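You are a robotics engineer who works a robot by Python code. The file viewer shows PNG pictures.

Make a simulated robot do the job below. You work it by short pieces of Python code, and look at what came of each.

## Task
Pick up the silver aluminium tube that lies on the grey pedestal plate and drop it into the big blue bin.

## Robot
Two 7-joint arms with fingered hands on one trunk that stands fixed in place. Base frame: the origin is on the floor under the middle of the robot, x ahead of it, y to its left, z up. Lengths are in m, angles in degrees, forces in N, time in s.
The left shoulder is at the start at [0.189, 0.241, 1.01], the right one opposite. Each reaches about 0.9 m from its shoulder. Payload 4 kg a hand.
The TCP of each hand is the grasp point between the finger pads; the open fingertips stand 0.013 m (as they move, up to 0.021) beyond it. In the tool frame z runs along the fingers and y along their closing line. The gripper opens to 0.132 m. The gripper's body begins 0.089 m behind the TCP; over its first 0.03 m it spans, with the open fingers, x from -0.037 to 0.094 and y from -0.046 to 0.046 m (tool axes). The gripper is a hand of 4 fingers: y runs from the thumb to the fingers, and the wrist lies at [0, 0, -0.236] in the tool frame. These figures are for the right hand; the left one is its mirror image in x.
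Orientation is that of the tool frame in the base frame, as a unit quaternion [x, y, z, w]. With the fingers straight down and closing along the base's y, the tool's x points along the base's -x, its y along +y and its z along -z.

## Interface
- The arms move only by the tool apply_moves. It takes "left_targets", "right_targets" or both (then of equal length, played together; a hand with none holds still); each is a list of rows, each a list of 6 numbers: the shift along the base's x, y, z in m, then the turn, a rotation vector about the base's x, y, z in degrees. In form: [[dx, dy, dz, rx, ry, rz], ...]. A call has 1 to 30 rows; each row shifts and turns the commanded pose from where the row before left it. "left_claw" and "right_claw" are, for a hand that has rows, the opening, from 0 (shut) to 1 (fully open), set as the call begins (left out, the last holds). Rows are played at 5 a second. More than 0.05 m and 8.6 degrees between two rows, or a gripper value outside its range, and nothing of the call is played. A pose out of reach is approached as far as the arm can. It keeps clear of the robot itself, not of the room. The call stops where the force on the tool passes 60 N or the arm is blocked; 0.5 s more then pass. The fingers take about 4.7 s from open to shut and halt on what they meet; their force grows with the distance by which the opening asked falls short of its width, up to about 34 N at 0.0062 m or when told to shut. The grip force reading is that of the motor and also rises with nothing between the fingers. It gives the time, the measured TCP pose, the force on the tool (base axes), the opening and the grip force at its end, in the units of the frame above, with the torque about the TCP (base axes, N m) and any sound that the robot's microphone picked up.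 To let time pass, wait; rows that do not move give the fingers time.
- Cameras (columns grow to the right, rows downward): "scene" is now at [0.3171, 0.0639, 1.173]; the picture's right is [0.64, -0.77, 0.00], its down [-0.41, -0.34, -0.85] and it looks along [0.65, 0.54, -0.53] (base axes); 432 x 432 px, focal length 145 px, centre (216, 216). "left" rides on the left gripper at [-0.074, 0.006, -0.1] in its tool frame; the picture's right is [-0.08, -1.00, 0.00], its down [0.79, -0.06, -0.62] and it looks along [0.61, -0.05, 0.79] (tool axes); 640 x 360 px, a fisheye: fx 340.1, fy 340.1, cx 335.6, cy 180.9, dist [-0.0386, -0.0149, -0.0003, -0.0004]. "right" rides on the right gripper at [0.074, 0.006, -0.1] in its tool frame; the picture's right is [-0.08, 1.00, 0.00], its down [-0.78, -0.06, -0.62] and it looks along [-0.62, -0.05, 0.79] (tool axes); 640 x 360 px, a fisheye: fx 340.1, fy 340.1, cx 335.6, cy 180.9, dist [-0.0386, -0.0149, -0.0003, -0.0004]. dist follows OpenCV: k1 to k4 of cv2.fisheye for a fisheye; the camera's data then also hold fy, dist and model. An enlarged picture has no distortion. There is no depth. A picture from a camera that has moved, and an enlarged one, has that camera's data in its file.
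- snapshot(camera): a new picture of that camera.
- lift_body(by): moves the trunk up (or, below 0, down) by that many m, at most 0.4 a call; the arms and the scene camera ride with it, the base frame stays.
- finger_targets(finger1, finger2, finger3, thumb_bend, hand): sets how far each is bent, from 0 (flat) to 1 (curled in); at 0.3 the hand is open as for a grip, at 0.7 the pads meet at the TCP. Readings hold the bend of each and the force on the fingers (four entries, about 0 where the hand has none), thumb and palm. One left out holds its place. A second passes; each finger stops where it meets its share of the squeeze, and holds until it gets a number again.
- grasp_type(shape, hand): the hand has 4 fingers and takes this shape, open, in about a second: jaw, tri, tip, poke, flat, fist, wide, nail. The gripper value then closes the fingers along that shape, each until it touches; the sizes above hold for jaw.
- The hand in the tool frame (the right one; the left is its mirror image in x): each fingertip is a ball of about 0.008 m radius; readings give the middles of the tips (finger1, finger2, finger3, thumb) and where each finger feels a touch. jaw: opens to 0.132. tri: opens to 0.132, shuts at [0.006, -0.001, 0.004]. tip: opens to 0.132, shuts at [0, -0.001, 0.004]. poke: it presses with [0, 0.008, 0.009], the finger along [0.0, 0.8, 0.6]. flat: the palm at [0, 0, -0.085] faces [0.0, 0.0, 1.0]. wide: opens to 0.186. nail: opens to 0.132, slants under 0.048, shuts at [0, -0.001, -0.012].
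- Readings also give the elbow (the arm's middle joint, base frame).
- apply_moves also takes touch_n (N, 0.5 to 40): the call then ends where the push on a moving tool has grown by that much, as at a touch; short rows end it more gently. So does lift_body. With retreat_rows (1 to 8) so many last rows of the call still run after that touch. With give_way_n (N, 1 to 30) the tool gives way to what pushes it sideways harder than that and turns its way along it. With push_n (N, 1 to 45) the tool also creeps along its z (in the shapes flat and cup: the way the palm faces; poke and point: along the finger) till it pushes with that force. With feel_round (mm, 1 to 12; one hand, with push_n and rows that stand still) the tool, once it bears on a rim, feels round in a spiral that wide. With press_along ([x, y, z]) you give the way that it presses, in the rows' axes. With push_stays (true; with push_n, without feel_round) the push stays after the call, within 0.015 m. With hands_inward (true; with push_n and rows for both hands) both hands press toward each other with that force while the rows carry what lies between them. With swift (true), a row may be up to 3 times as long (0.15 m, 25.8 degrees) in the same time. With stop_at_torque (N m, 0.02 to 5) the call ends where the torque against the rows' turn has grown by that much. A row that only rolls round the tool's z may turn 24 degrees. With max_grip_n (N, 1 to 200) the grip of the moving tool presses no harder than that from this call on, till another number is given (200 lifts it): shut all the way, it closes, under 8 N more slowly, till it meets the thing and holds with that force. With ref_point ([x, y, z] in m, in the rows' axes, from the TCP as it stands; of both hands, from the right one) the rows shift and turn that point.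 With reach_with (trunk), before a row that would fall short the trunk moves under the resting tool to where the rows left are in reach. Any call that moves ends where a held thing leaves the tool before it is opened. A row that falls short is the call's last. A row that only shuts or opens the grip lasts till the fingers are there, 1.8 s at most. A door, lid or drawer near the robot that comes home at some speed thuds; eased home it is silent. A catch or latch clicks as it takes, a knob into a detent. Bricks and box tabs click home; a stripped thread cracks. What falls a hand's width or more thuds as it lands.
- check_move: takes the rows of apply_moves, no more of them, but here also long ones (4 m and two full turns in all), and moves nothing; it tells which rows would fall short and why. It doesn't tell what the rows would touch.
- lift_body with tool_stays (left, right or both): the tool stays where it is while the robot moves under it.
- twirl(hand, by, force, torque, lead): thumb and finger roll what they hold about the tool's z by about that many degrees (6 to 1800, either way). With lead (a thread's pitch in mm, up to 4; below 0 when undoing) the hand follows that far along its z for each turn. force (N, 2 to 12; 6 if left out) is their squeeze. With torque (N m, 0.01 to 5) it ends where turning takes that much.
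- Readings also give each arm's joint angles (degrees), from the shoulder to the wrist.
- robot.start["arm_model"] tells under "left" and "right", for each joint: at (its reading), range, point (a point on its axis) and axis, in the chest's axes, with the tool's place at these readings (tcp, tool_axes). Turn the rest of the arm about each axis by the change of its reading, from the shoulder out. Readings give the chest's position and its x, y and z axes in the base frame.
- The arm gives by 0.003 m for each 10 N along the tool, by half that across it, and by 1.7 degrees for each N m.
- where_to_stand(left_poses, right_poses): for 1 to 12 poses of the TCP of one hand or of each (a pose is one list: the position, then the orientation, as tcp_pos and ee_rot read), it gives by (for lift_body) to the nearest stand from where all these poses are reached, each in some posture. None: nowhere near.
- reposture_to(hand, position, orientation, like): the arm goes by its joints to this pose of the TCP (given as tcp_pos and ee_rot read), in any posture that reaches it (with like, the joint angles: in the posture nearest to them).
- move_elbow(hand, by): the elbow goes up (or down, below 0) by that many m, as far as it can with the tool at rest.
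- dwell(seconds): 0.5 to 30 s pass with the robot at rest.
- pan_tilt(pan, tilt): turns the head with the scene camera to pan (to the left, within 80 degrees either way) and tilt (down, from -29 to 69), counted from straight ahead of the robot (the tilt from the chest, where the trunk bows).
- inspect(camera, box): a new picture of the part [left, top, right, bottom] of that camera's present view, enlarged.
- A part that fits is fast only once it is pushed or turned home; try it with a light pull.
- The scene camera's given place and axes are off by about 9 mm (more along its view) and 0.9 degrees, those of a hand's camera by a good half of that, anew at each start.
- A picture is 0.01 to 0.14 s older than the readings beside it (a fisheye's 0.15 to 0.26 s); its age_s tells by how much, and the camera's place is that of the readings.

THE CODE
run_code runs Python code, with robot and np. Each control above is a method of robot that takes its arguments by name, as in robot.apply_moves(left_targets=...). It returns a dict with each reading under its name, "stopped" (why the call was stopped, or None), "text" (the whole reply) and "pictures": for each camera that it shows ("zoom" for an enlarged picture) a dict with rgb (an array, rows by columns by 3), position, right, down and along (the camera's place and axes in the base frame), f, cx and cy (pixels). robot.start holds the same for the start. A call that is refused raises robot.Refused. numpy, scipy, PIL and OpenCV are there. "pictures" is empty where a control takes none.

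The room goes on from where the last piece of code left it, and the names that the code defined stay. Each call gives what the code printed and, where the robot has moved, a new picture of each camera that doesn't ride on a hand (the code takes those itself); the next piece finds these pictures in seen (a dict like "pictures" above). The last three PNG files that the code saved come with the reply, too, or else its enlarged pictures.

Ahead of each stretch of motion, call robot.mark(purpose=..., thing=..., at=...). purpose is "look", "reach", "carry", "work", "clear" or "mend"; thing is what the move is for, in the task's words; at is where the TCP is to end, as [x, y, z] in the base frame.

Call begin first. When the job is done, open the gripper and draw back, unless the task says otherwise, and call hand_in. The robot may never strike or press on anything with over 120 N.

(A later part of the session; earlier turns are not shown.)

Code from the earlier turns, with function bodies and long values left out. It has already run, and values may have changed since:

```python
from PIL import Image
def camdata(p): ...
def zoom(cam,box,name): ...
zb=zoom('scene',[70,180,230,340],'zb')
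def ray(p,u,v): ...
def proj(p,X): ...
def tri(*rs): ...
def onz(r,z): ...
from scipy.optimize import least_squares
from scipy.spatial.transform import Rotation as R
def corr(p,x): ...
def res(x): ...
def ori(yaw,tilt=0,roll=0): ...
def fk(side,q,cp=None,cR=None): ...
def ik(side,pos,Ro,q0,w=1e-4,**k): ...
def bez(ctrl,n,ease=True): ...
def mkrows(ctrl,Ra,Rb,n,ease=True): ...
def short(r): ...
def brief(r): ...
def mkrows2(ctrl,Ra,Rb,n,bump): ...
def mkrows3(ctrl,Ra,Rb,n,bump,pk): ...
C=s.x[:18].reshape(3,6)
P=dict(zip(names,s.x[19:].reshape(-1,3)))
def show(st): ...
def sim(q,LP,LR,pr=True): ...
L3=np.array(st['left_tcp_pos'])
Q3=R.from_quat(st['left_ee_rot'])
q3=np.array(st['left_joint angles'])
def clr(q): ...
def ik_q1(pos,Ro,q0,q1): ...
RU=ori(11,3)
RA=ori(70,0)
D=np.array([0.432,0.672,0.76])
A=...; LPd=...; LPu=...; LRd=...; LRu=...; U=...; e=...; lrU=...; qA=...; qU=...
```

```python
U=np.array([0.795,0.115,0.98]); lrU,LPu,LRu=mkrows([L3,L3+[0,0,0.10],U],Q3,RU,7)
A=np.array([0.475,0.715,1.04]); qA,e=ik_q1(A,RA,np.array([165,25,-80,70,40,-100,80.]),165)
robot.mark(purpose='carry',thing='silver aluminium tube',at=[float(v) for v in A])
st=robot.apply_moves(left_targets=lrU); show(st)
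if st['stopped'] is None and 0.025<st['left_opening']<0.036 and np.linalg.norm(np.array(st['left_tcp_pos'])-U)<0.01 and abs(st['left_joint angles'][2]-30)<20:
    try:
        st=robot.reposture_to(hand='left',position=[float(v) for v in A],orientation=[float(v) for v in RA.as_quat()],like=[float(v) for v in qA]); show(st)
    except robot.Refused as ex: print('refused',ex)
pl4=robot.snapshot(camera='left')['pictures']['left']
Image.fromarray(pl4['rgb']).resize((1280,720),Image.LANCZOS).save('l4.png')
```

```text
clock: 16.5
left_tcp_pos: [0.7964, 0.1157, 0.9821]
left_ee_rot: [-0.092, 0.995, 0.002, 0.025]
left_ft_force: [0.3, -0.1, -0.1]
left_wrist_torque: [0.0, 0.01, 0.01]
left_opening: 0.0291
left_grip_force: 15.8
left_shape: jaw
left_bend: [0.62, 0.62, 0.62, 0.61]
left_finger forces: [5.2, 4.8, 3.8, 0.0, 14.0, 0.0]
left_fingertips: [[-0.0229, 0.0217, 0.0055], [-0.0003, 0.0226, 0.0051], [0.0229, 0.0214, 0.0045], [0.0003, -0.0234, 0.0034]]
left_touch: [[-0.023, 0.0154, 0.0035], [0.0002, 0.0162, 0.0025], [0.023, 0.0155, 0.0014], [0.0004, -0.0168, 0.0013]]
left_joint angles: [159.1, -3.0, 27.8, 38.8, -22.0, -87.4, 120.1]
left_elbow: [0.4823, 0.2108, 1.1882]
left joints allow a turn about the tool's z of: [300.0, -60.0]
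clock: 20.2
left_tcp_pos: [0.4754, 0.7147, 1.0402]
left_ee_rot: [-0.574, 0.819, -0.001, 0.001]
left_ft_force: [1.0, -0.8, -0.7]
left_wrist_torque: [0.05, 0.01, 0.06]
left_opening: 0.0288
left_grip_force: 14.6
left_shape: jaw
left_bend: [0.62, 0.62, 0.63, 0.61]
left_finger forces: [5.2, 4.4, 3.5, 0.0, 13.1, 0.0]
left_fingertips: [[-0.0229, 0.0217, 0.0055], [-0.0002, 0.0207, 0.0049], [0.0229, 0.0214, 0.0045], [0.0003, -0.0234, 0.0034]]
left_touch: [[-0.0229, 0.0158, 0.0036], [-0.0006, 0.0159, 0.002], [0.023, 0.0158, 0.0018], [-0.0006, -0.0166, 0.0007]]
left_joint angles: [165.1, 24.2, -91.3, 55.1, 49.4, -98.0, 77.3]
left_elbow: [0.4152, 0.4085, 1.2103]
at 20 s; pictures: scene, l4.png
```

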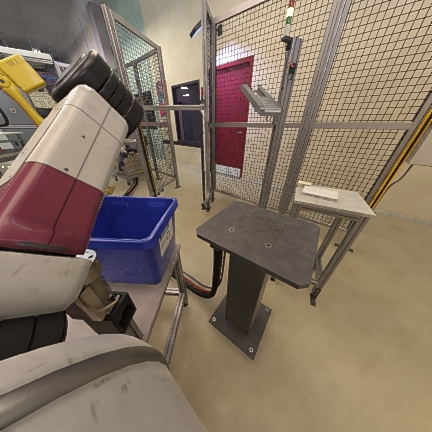

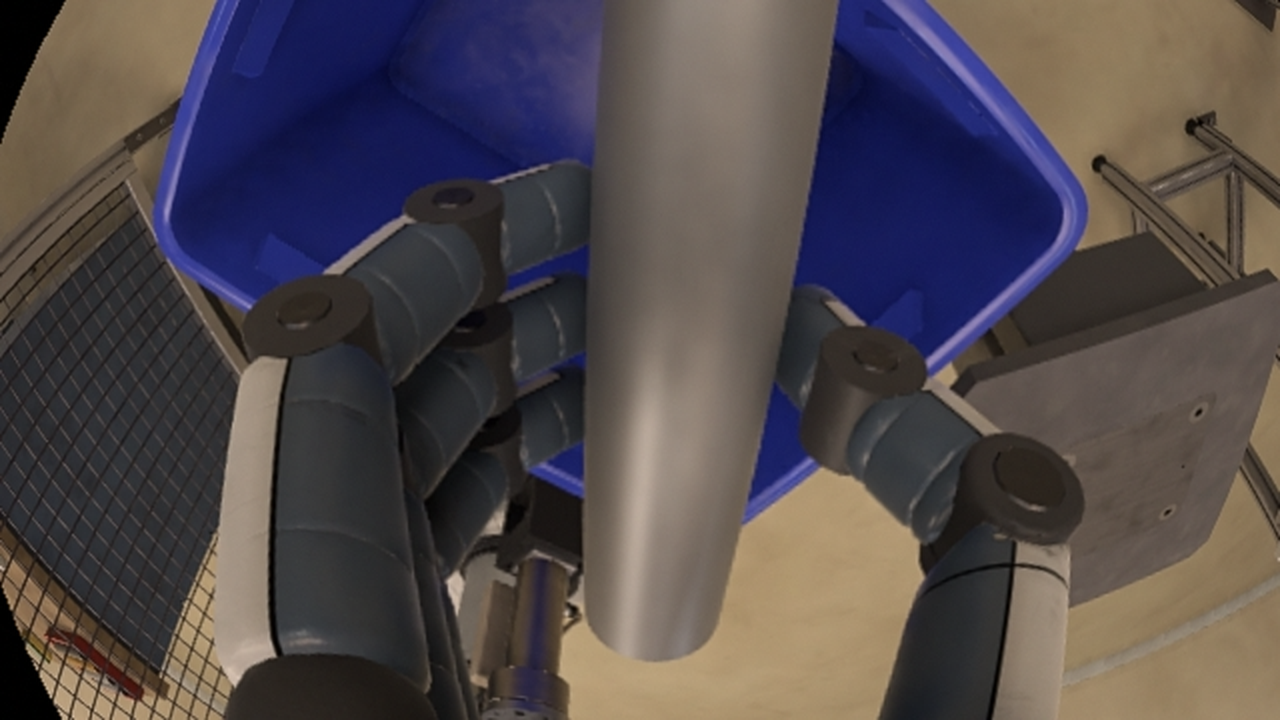

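```python
q4=corr(pl4,C[2])
print(onz(ray(q4,84,112),0.877),P['rim_l2']); print(onz(ray(q4,535,105),0.877),P['rim_far'])
L4=np.array(st['left_tcp_pos']); Q4=R.from_quat(st['left_ee_rot']); qq=np.array(st['left_joint angles'])
D=np.array([0.44,0.665,0.80])
lrD,LPd,LRd=mkrows([L4,[0.44,0.665,0.94],D],Q4,Q4,9); qD=sim(qq,LPd,LRd)
print(brief(robot.check_move(left_targets=lrD)))
z=zoom('scene',[40,200,180,340],'zs4')
z=zoom('left',[180,240,340,360],'zl5')
```

```text
[0.2021 0.7515 0.877 ] [0.1935 0.7329 0.8768]
[0.6496 0.625  0.877 ] [0.6451 0.601  0.8833]
[0.4754 0.7147 1.0402] [165.  24. -91.  55.  49. -98.  77.] 0.0 [0.412  0.4095 1.2131] 0.136
[0.4723 0.7104 1.0312] [164.  23. -91.  59.  50. -96.  76.] 0.0 [0.4171 0.4017 1.2137] 0.137
[0.4666 0.7023 1.0128] [163.  20. -90.  65.  50. -93.  73.] 0.0 [0.4258 0.3889 1.2135] 0.139
[0.4591 0.6918 0.9842] [162.  18. -89.  73.  51. -88.  70.] 0.0 [0.4365 0.3747 1.2105] 0.14
[0.4512 0.6807 0.9447] [160.  16. -86.  82.  53. -83.  66.] 0.0 [0.448  0.3634 1.203 ] 0.14
[0.4455 0.6727 0.904 ] [158.  15. -83.  88.  55. -77.  63.] 0.0 [0.4574 0.3592 1.1923] 0.138
[0.4419 0.6677 0.8626] [155.  15. -80.  92.  58. -73.  61.] 0.0 [0.4653 0.3608 1.1789] 0.135
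[0.4405 0.6656 0.8314] [153.  16. -77.  94.  61. -69.  59.] 0.0 [0.4703 0.3651 1.167 ] 0.131
[0.44   0.6651 0.8105] [152.  17. -75.  94.  62. -67.  58.] 0.0 [0.4732 0.3691 1.1582] 0.128
[0.44  0.665 0.8  ] [151.  17. -74.  94.  63. -66.  58.] 0.0 [0.4744 0.3714 1.1536] 0.127
every row is in reach
zs4 (432, 432, 3) {'position': [0.3171, 0.0641, 1.1731], 'right': [0.6374, -0.7705, -0.0001], 'down': [-0.4114, -0.3403, -0.8455], 'along': [0.6515, 0.539, -0.5339], 'f': 446.7, 'cx': 543.1, 'cy': 49.4, 'age_s': 0.024}
zl5 (640, 640, 3) {'position': [0.4944, 0.7862, 1.1396], 'right': [0.9634, -0.2679, 0.0033], 'down': [-0.2132, -0.759, 0.6152], 'along': [-0.1623, -0.5933, -0.7885], 'f': 1097.7, 'cx': 624.2, 'cy': -135.8, 'age_s': 0.23}
at 20 s; pictures: scene, zs4.png, zl5.png
```

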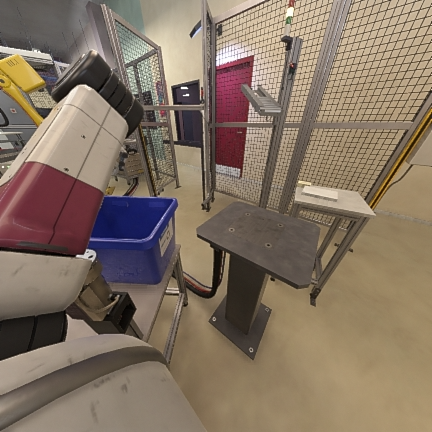

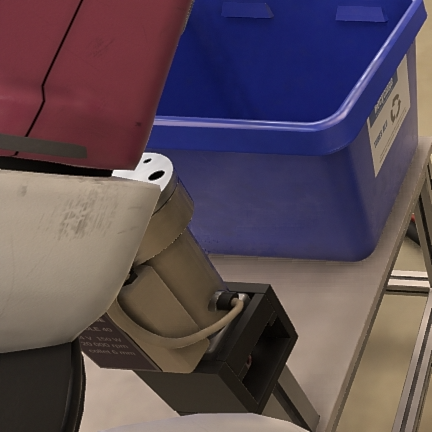

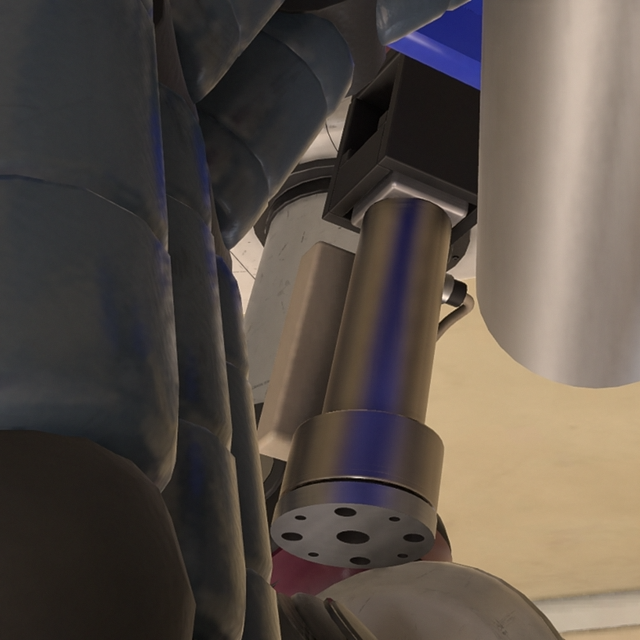

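```python
D=np.array([0.436,0.675,0.79])
lrD,LPd,LRd=mkrows([L4,[0.436,0.675,0.94],D],Q4,Q4,9); print(clr(sim(qq,LPd,LRd,False)))
robot.mark(purpose='carry',thing='silver aluminium tube',at=[float(v) for v in D])
st=robot.apply_moves(left_targets=lrD); show(st)
if st['stopped'] is None and np.linalg.norm(np.array(st['left_tcp_pos'])-D)<0.02:
    E=np.array([0.46,0.70,1.01])
    robot.mark(purpose='clear',thing='silver aluminium tube',at=[float(v) for v in D])
    st=robot.apply_moves(left_targets=[[0.]*6],left_claw=1.0); show(st)
pl5=robot.snapshot(camera='left')['pictures']['left']
Image.fromarray(pl5['rgb']).resize((1280,720),Image.LANCZOS).save('l5.png')
```

```text
0.123
clock: 22.3
left_tcp_pos: [0.4363, 0.6742, 0.7904]
left_ee_rot: [-0.574, 0.819, -0.001, 0.001]
left_ft_force: [0.2, -1.0, -0.8]
left_wrist_torque: [-0.01, -0.01, 0.01]
left_opening: 0.0288
left_grip_force: 15.1
left_shape: jaw
left_bend: [0.62, 0.62, 0.63, 0.61]
left_finger forces: [5.1, 4.5, 3.6, 0.0, 13.2, 0.0]
left_fingertips: [[-0.0229, 0.0217, 0.0055], [-0.0002, 0.0207, 0.0049], [0.0229, 0.0214, 0.0045], [0.0003, -0.0234, 0.0034]]
left_touch: [[-0.0222, 0.0161, 0.0042], [-0.0004, 0.0155, 0.0013], [0.0231, 0.015, 0.0023], [0.0001, -0.0168, 0.0007]]
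left_joint angles: [144.0, 17.9, -77.7, 92.8, 70.0, -71.2, 54.8]
left_elbow: [0.4874, 0.3748, 1.1203]
left joints allow a turn about the tool's z of: [240.0, -120.0]
clock: 24.0
left_tcp_pos: [0.4363, 0.6742, 0.7906]
left_ee_rot: [-0.574, 0.819, -0.001, 0.001]
left_ft_force: [0.3, -0.2, 0.6]
left_mean force: [-0.15, -0.33, -0.25]
left_wrist_torque: [0.0, -0.01, 0.01]
left_opening: 0.1317
left_grip_force: 0.0
left_shape: jaw
left_bend: [0.3, 0.3, 0.3, 0.31]
left_finger forces: [0.1, 0.1, 0.0, 0.0, 0.0, 0.0]
left_fingertips: [[-0.0227, 0.0748, 0.0046], [-0.0003, 0.0741, 0.0055], [0.0222, 0.073, 0.0057], [-0.0003, -0.0744, 0.0041]]
left_joint angles: [144.0, 17.9, -77.7, 92.8, 70.0, -71.2, 54.7]
left_elbow: [0.4874, 0.3748, 1.1203]
left joints allow a turn about the tool's z of: [240.0, -120.0]
heard: thud
at 24 s; pictures: scene, l5.png
```

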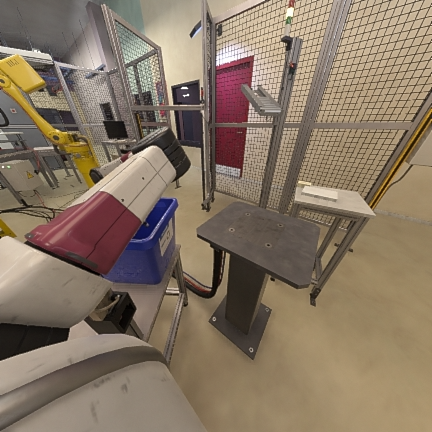

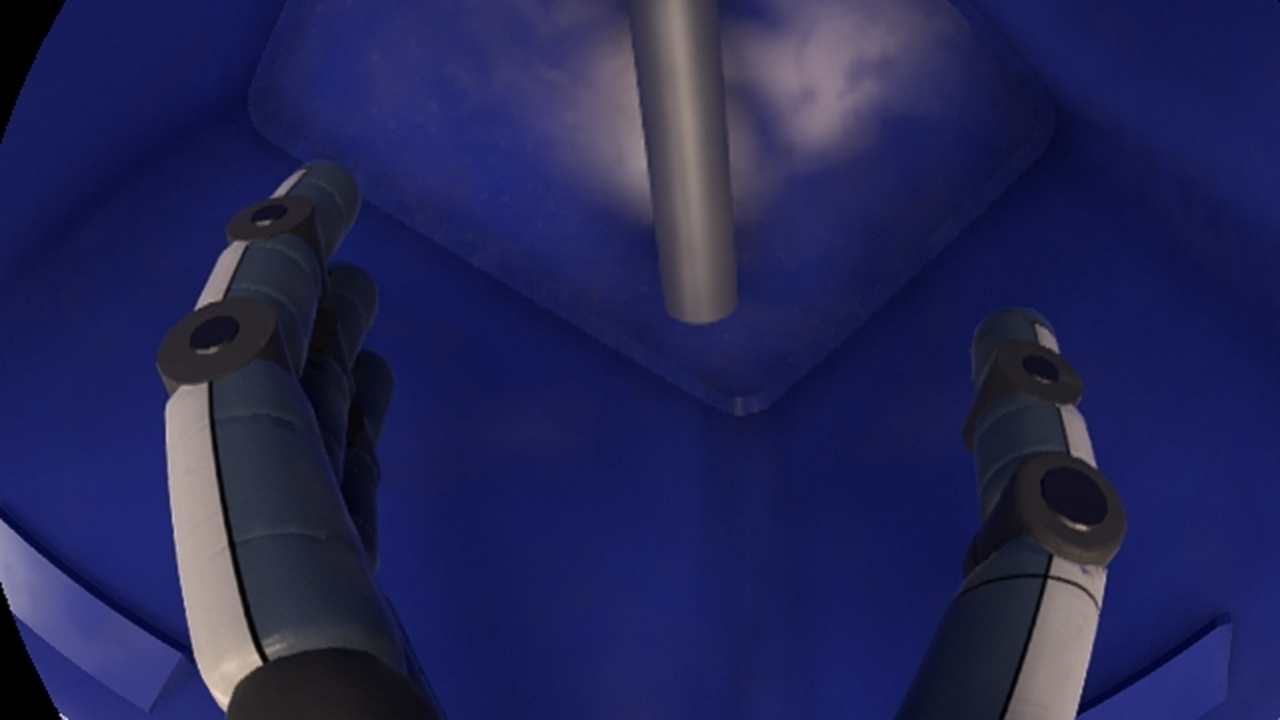

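```python
L5=np.array(st['left_tcp_pos']); qq=np.array(st['left_joint angles']); print(clr(qq))
E=np.array([0.455,0.705,1.02])
lrE,LPe,LRe=mkrows([L5,L5+[0,0,0.15],E],Q4,Q4,8); print(clr(sim(qq,LPe,LRe,False)))
c=robot.check_move(left_targets=lrE); print(brief(c))
if 'every row' in c['text']:
    robot.mark(purpose='clear',thing='big blue bin',at=[float(v) for v in E])
    st=robot.apply_moves(left_targets=lrE); show(st)
pl6=robot.snapshot(camera='left')['pictures']['left']
Image.fromarray(pl6['rgb']).resize((1280,720),Image.LANCZOS).save('l6.png')
z=robot.inspect(camera='scene',box=[70,180,230,340])['pictures']['zoom']
Image.fromarray(np.hstack([zb['rgb'],z['rgb']])).save('before_after.png')
```

```text
0.118
0.135
every row is in reach
clock: 26.1
left_tcp_pos: [0.4556, 0.7066, 1.0202]
left_ee_rot: [-0.574, 0.819, -0.001, 0.001]
left_ft_force: [1.1, -0.1, -0.1]
left_wrist_torque: [-0.01, 0.02, -0.01]
left_opening: 0.132
left_grip_force: 0.0
left_shape: jaw
left_bend: [0.3, 0.3, 0.3, 0.3]
left_finger forces: [0.0, 0.0, 0.1, 0.0, 0.1, 0.0]
left_fingertips: [[-0.0227, 0.0748, 0.0046], [-0.0003, 0.0741, 0.0055], [0.0222, 0.073, 0.0057], [0.0003, -0.0764, 0.0038]]
left_joint angles: [160.6, 21.2, -96.4, 65.2, 55.2, -96.9, 69.4]
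left_elbow: [0.4331, 0.3922, 1.2017]
left joints allow a turn about the tool's z of: [240.0, -110.0]
at 26 s; pictures: scene, l6.png, before_after.png
```

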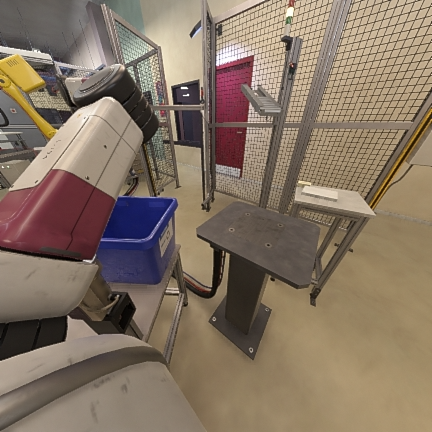

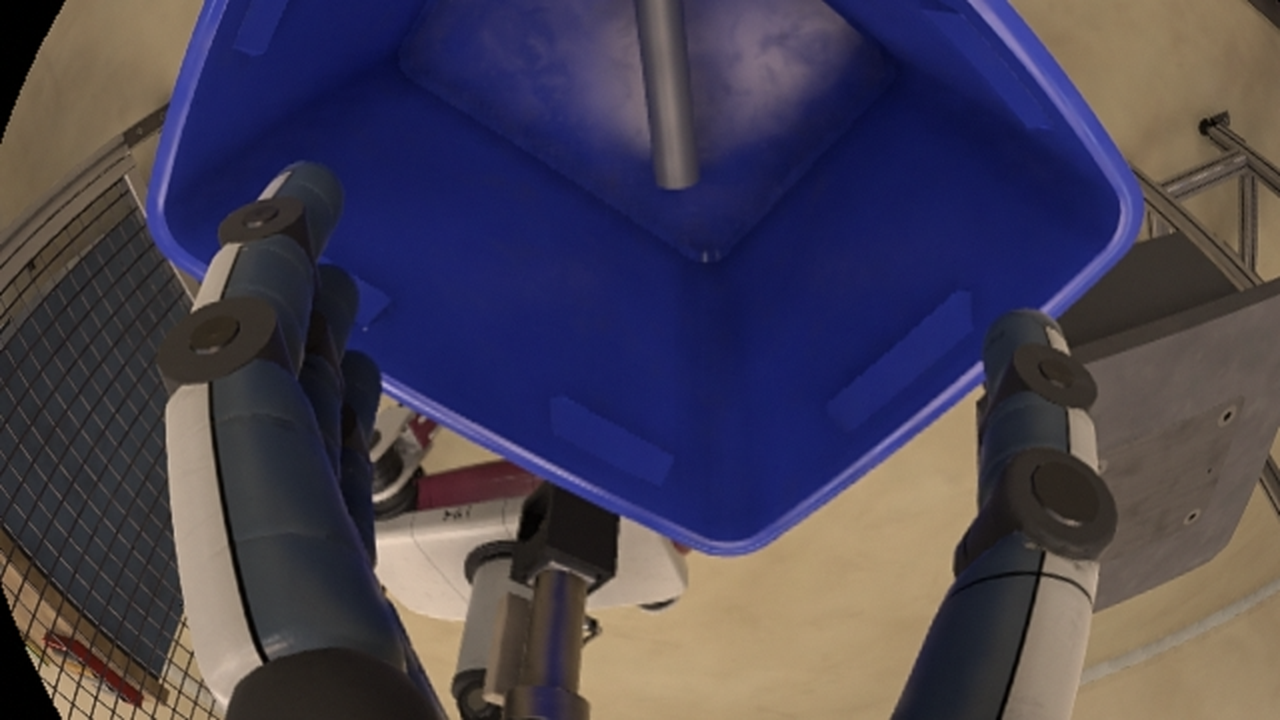

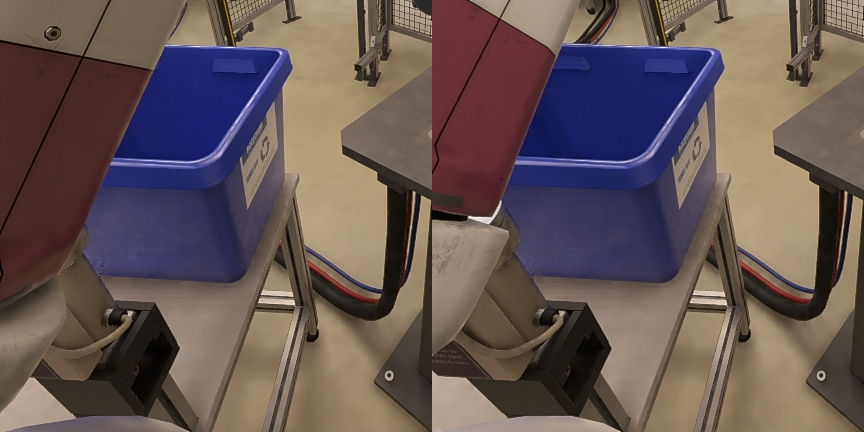

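Request:
hand_in()

```text
Handed in.
```

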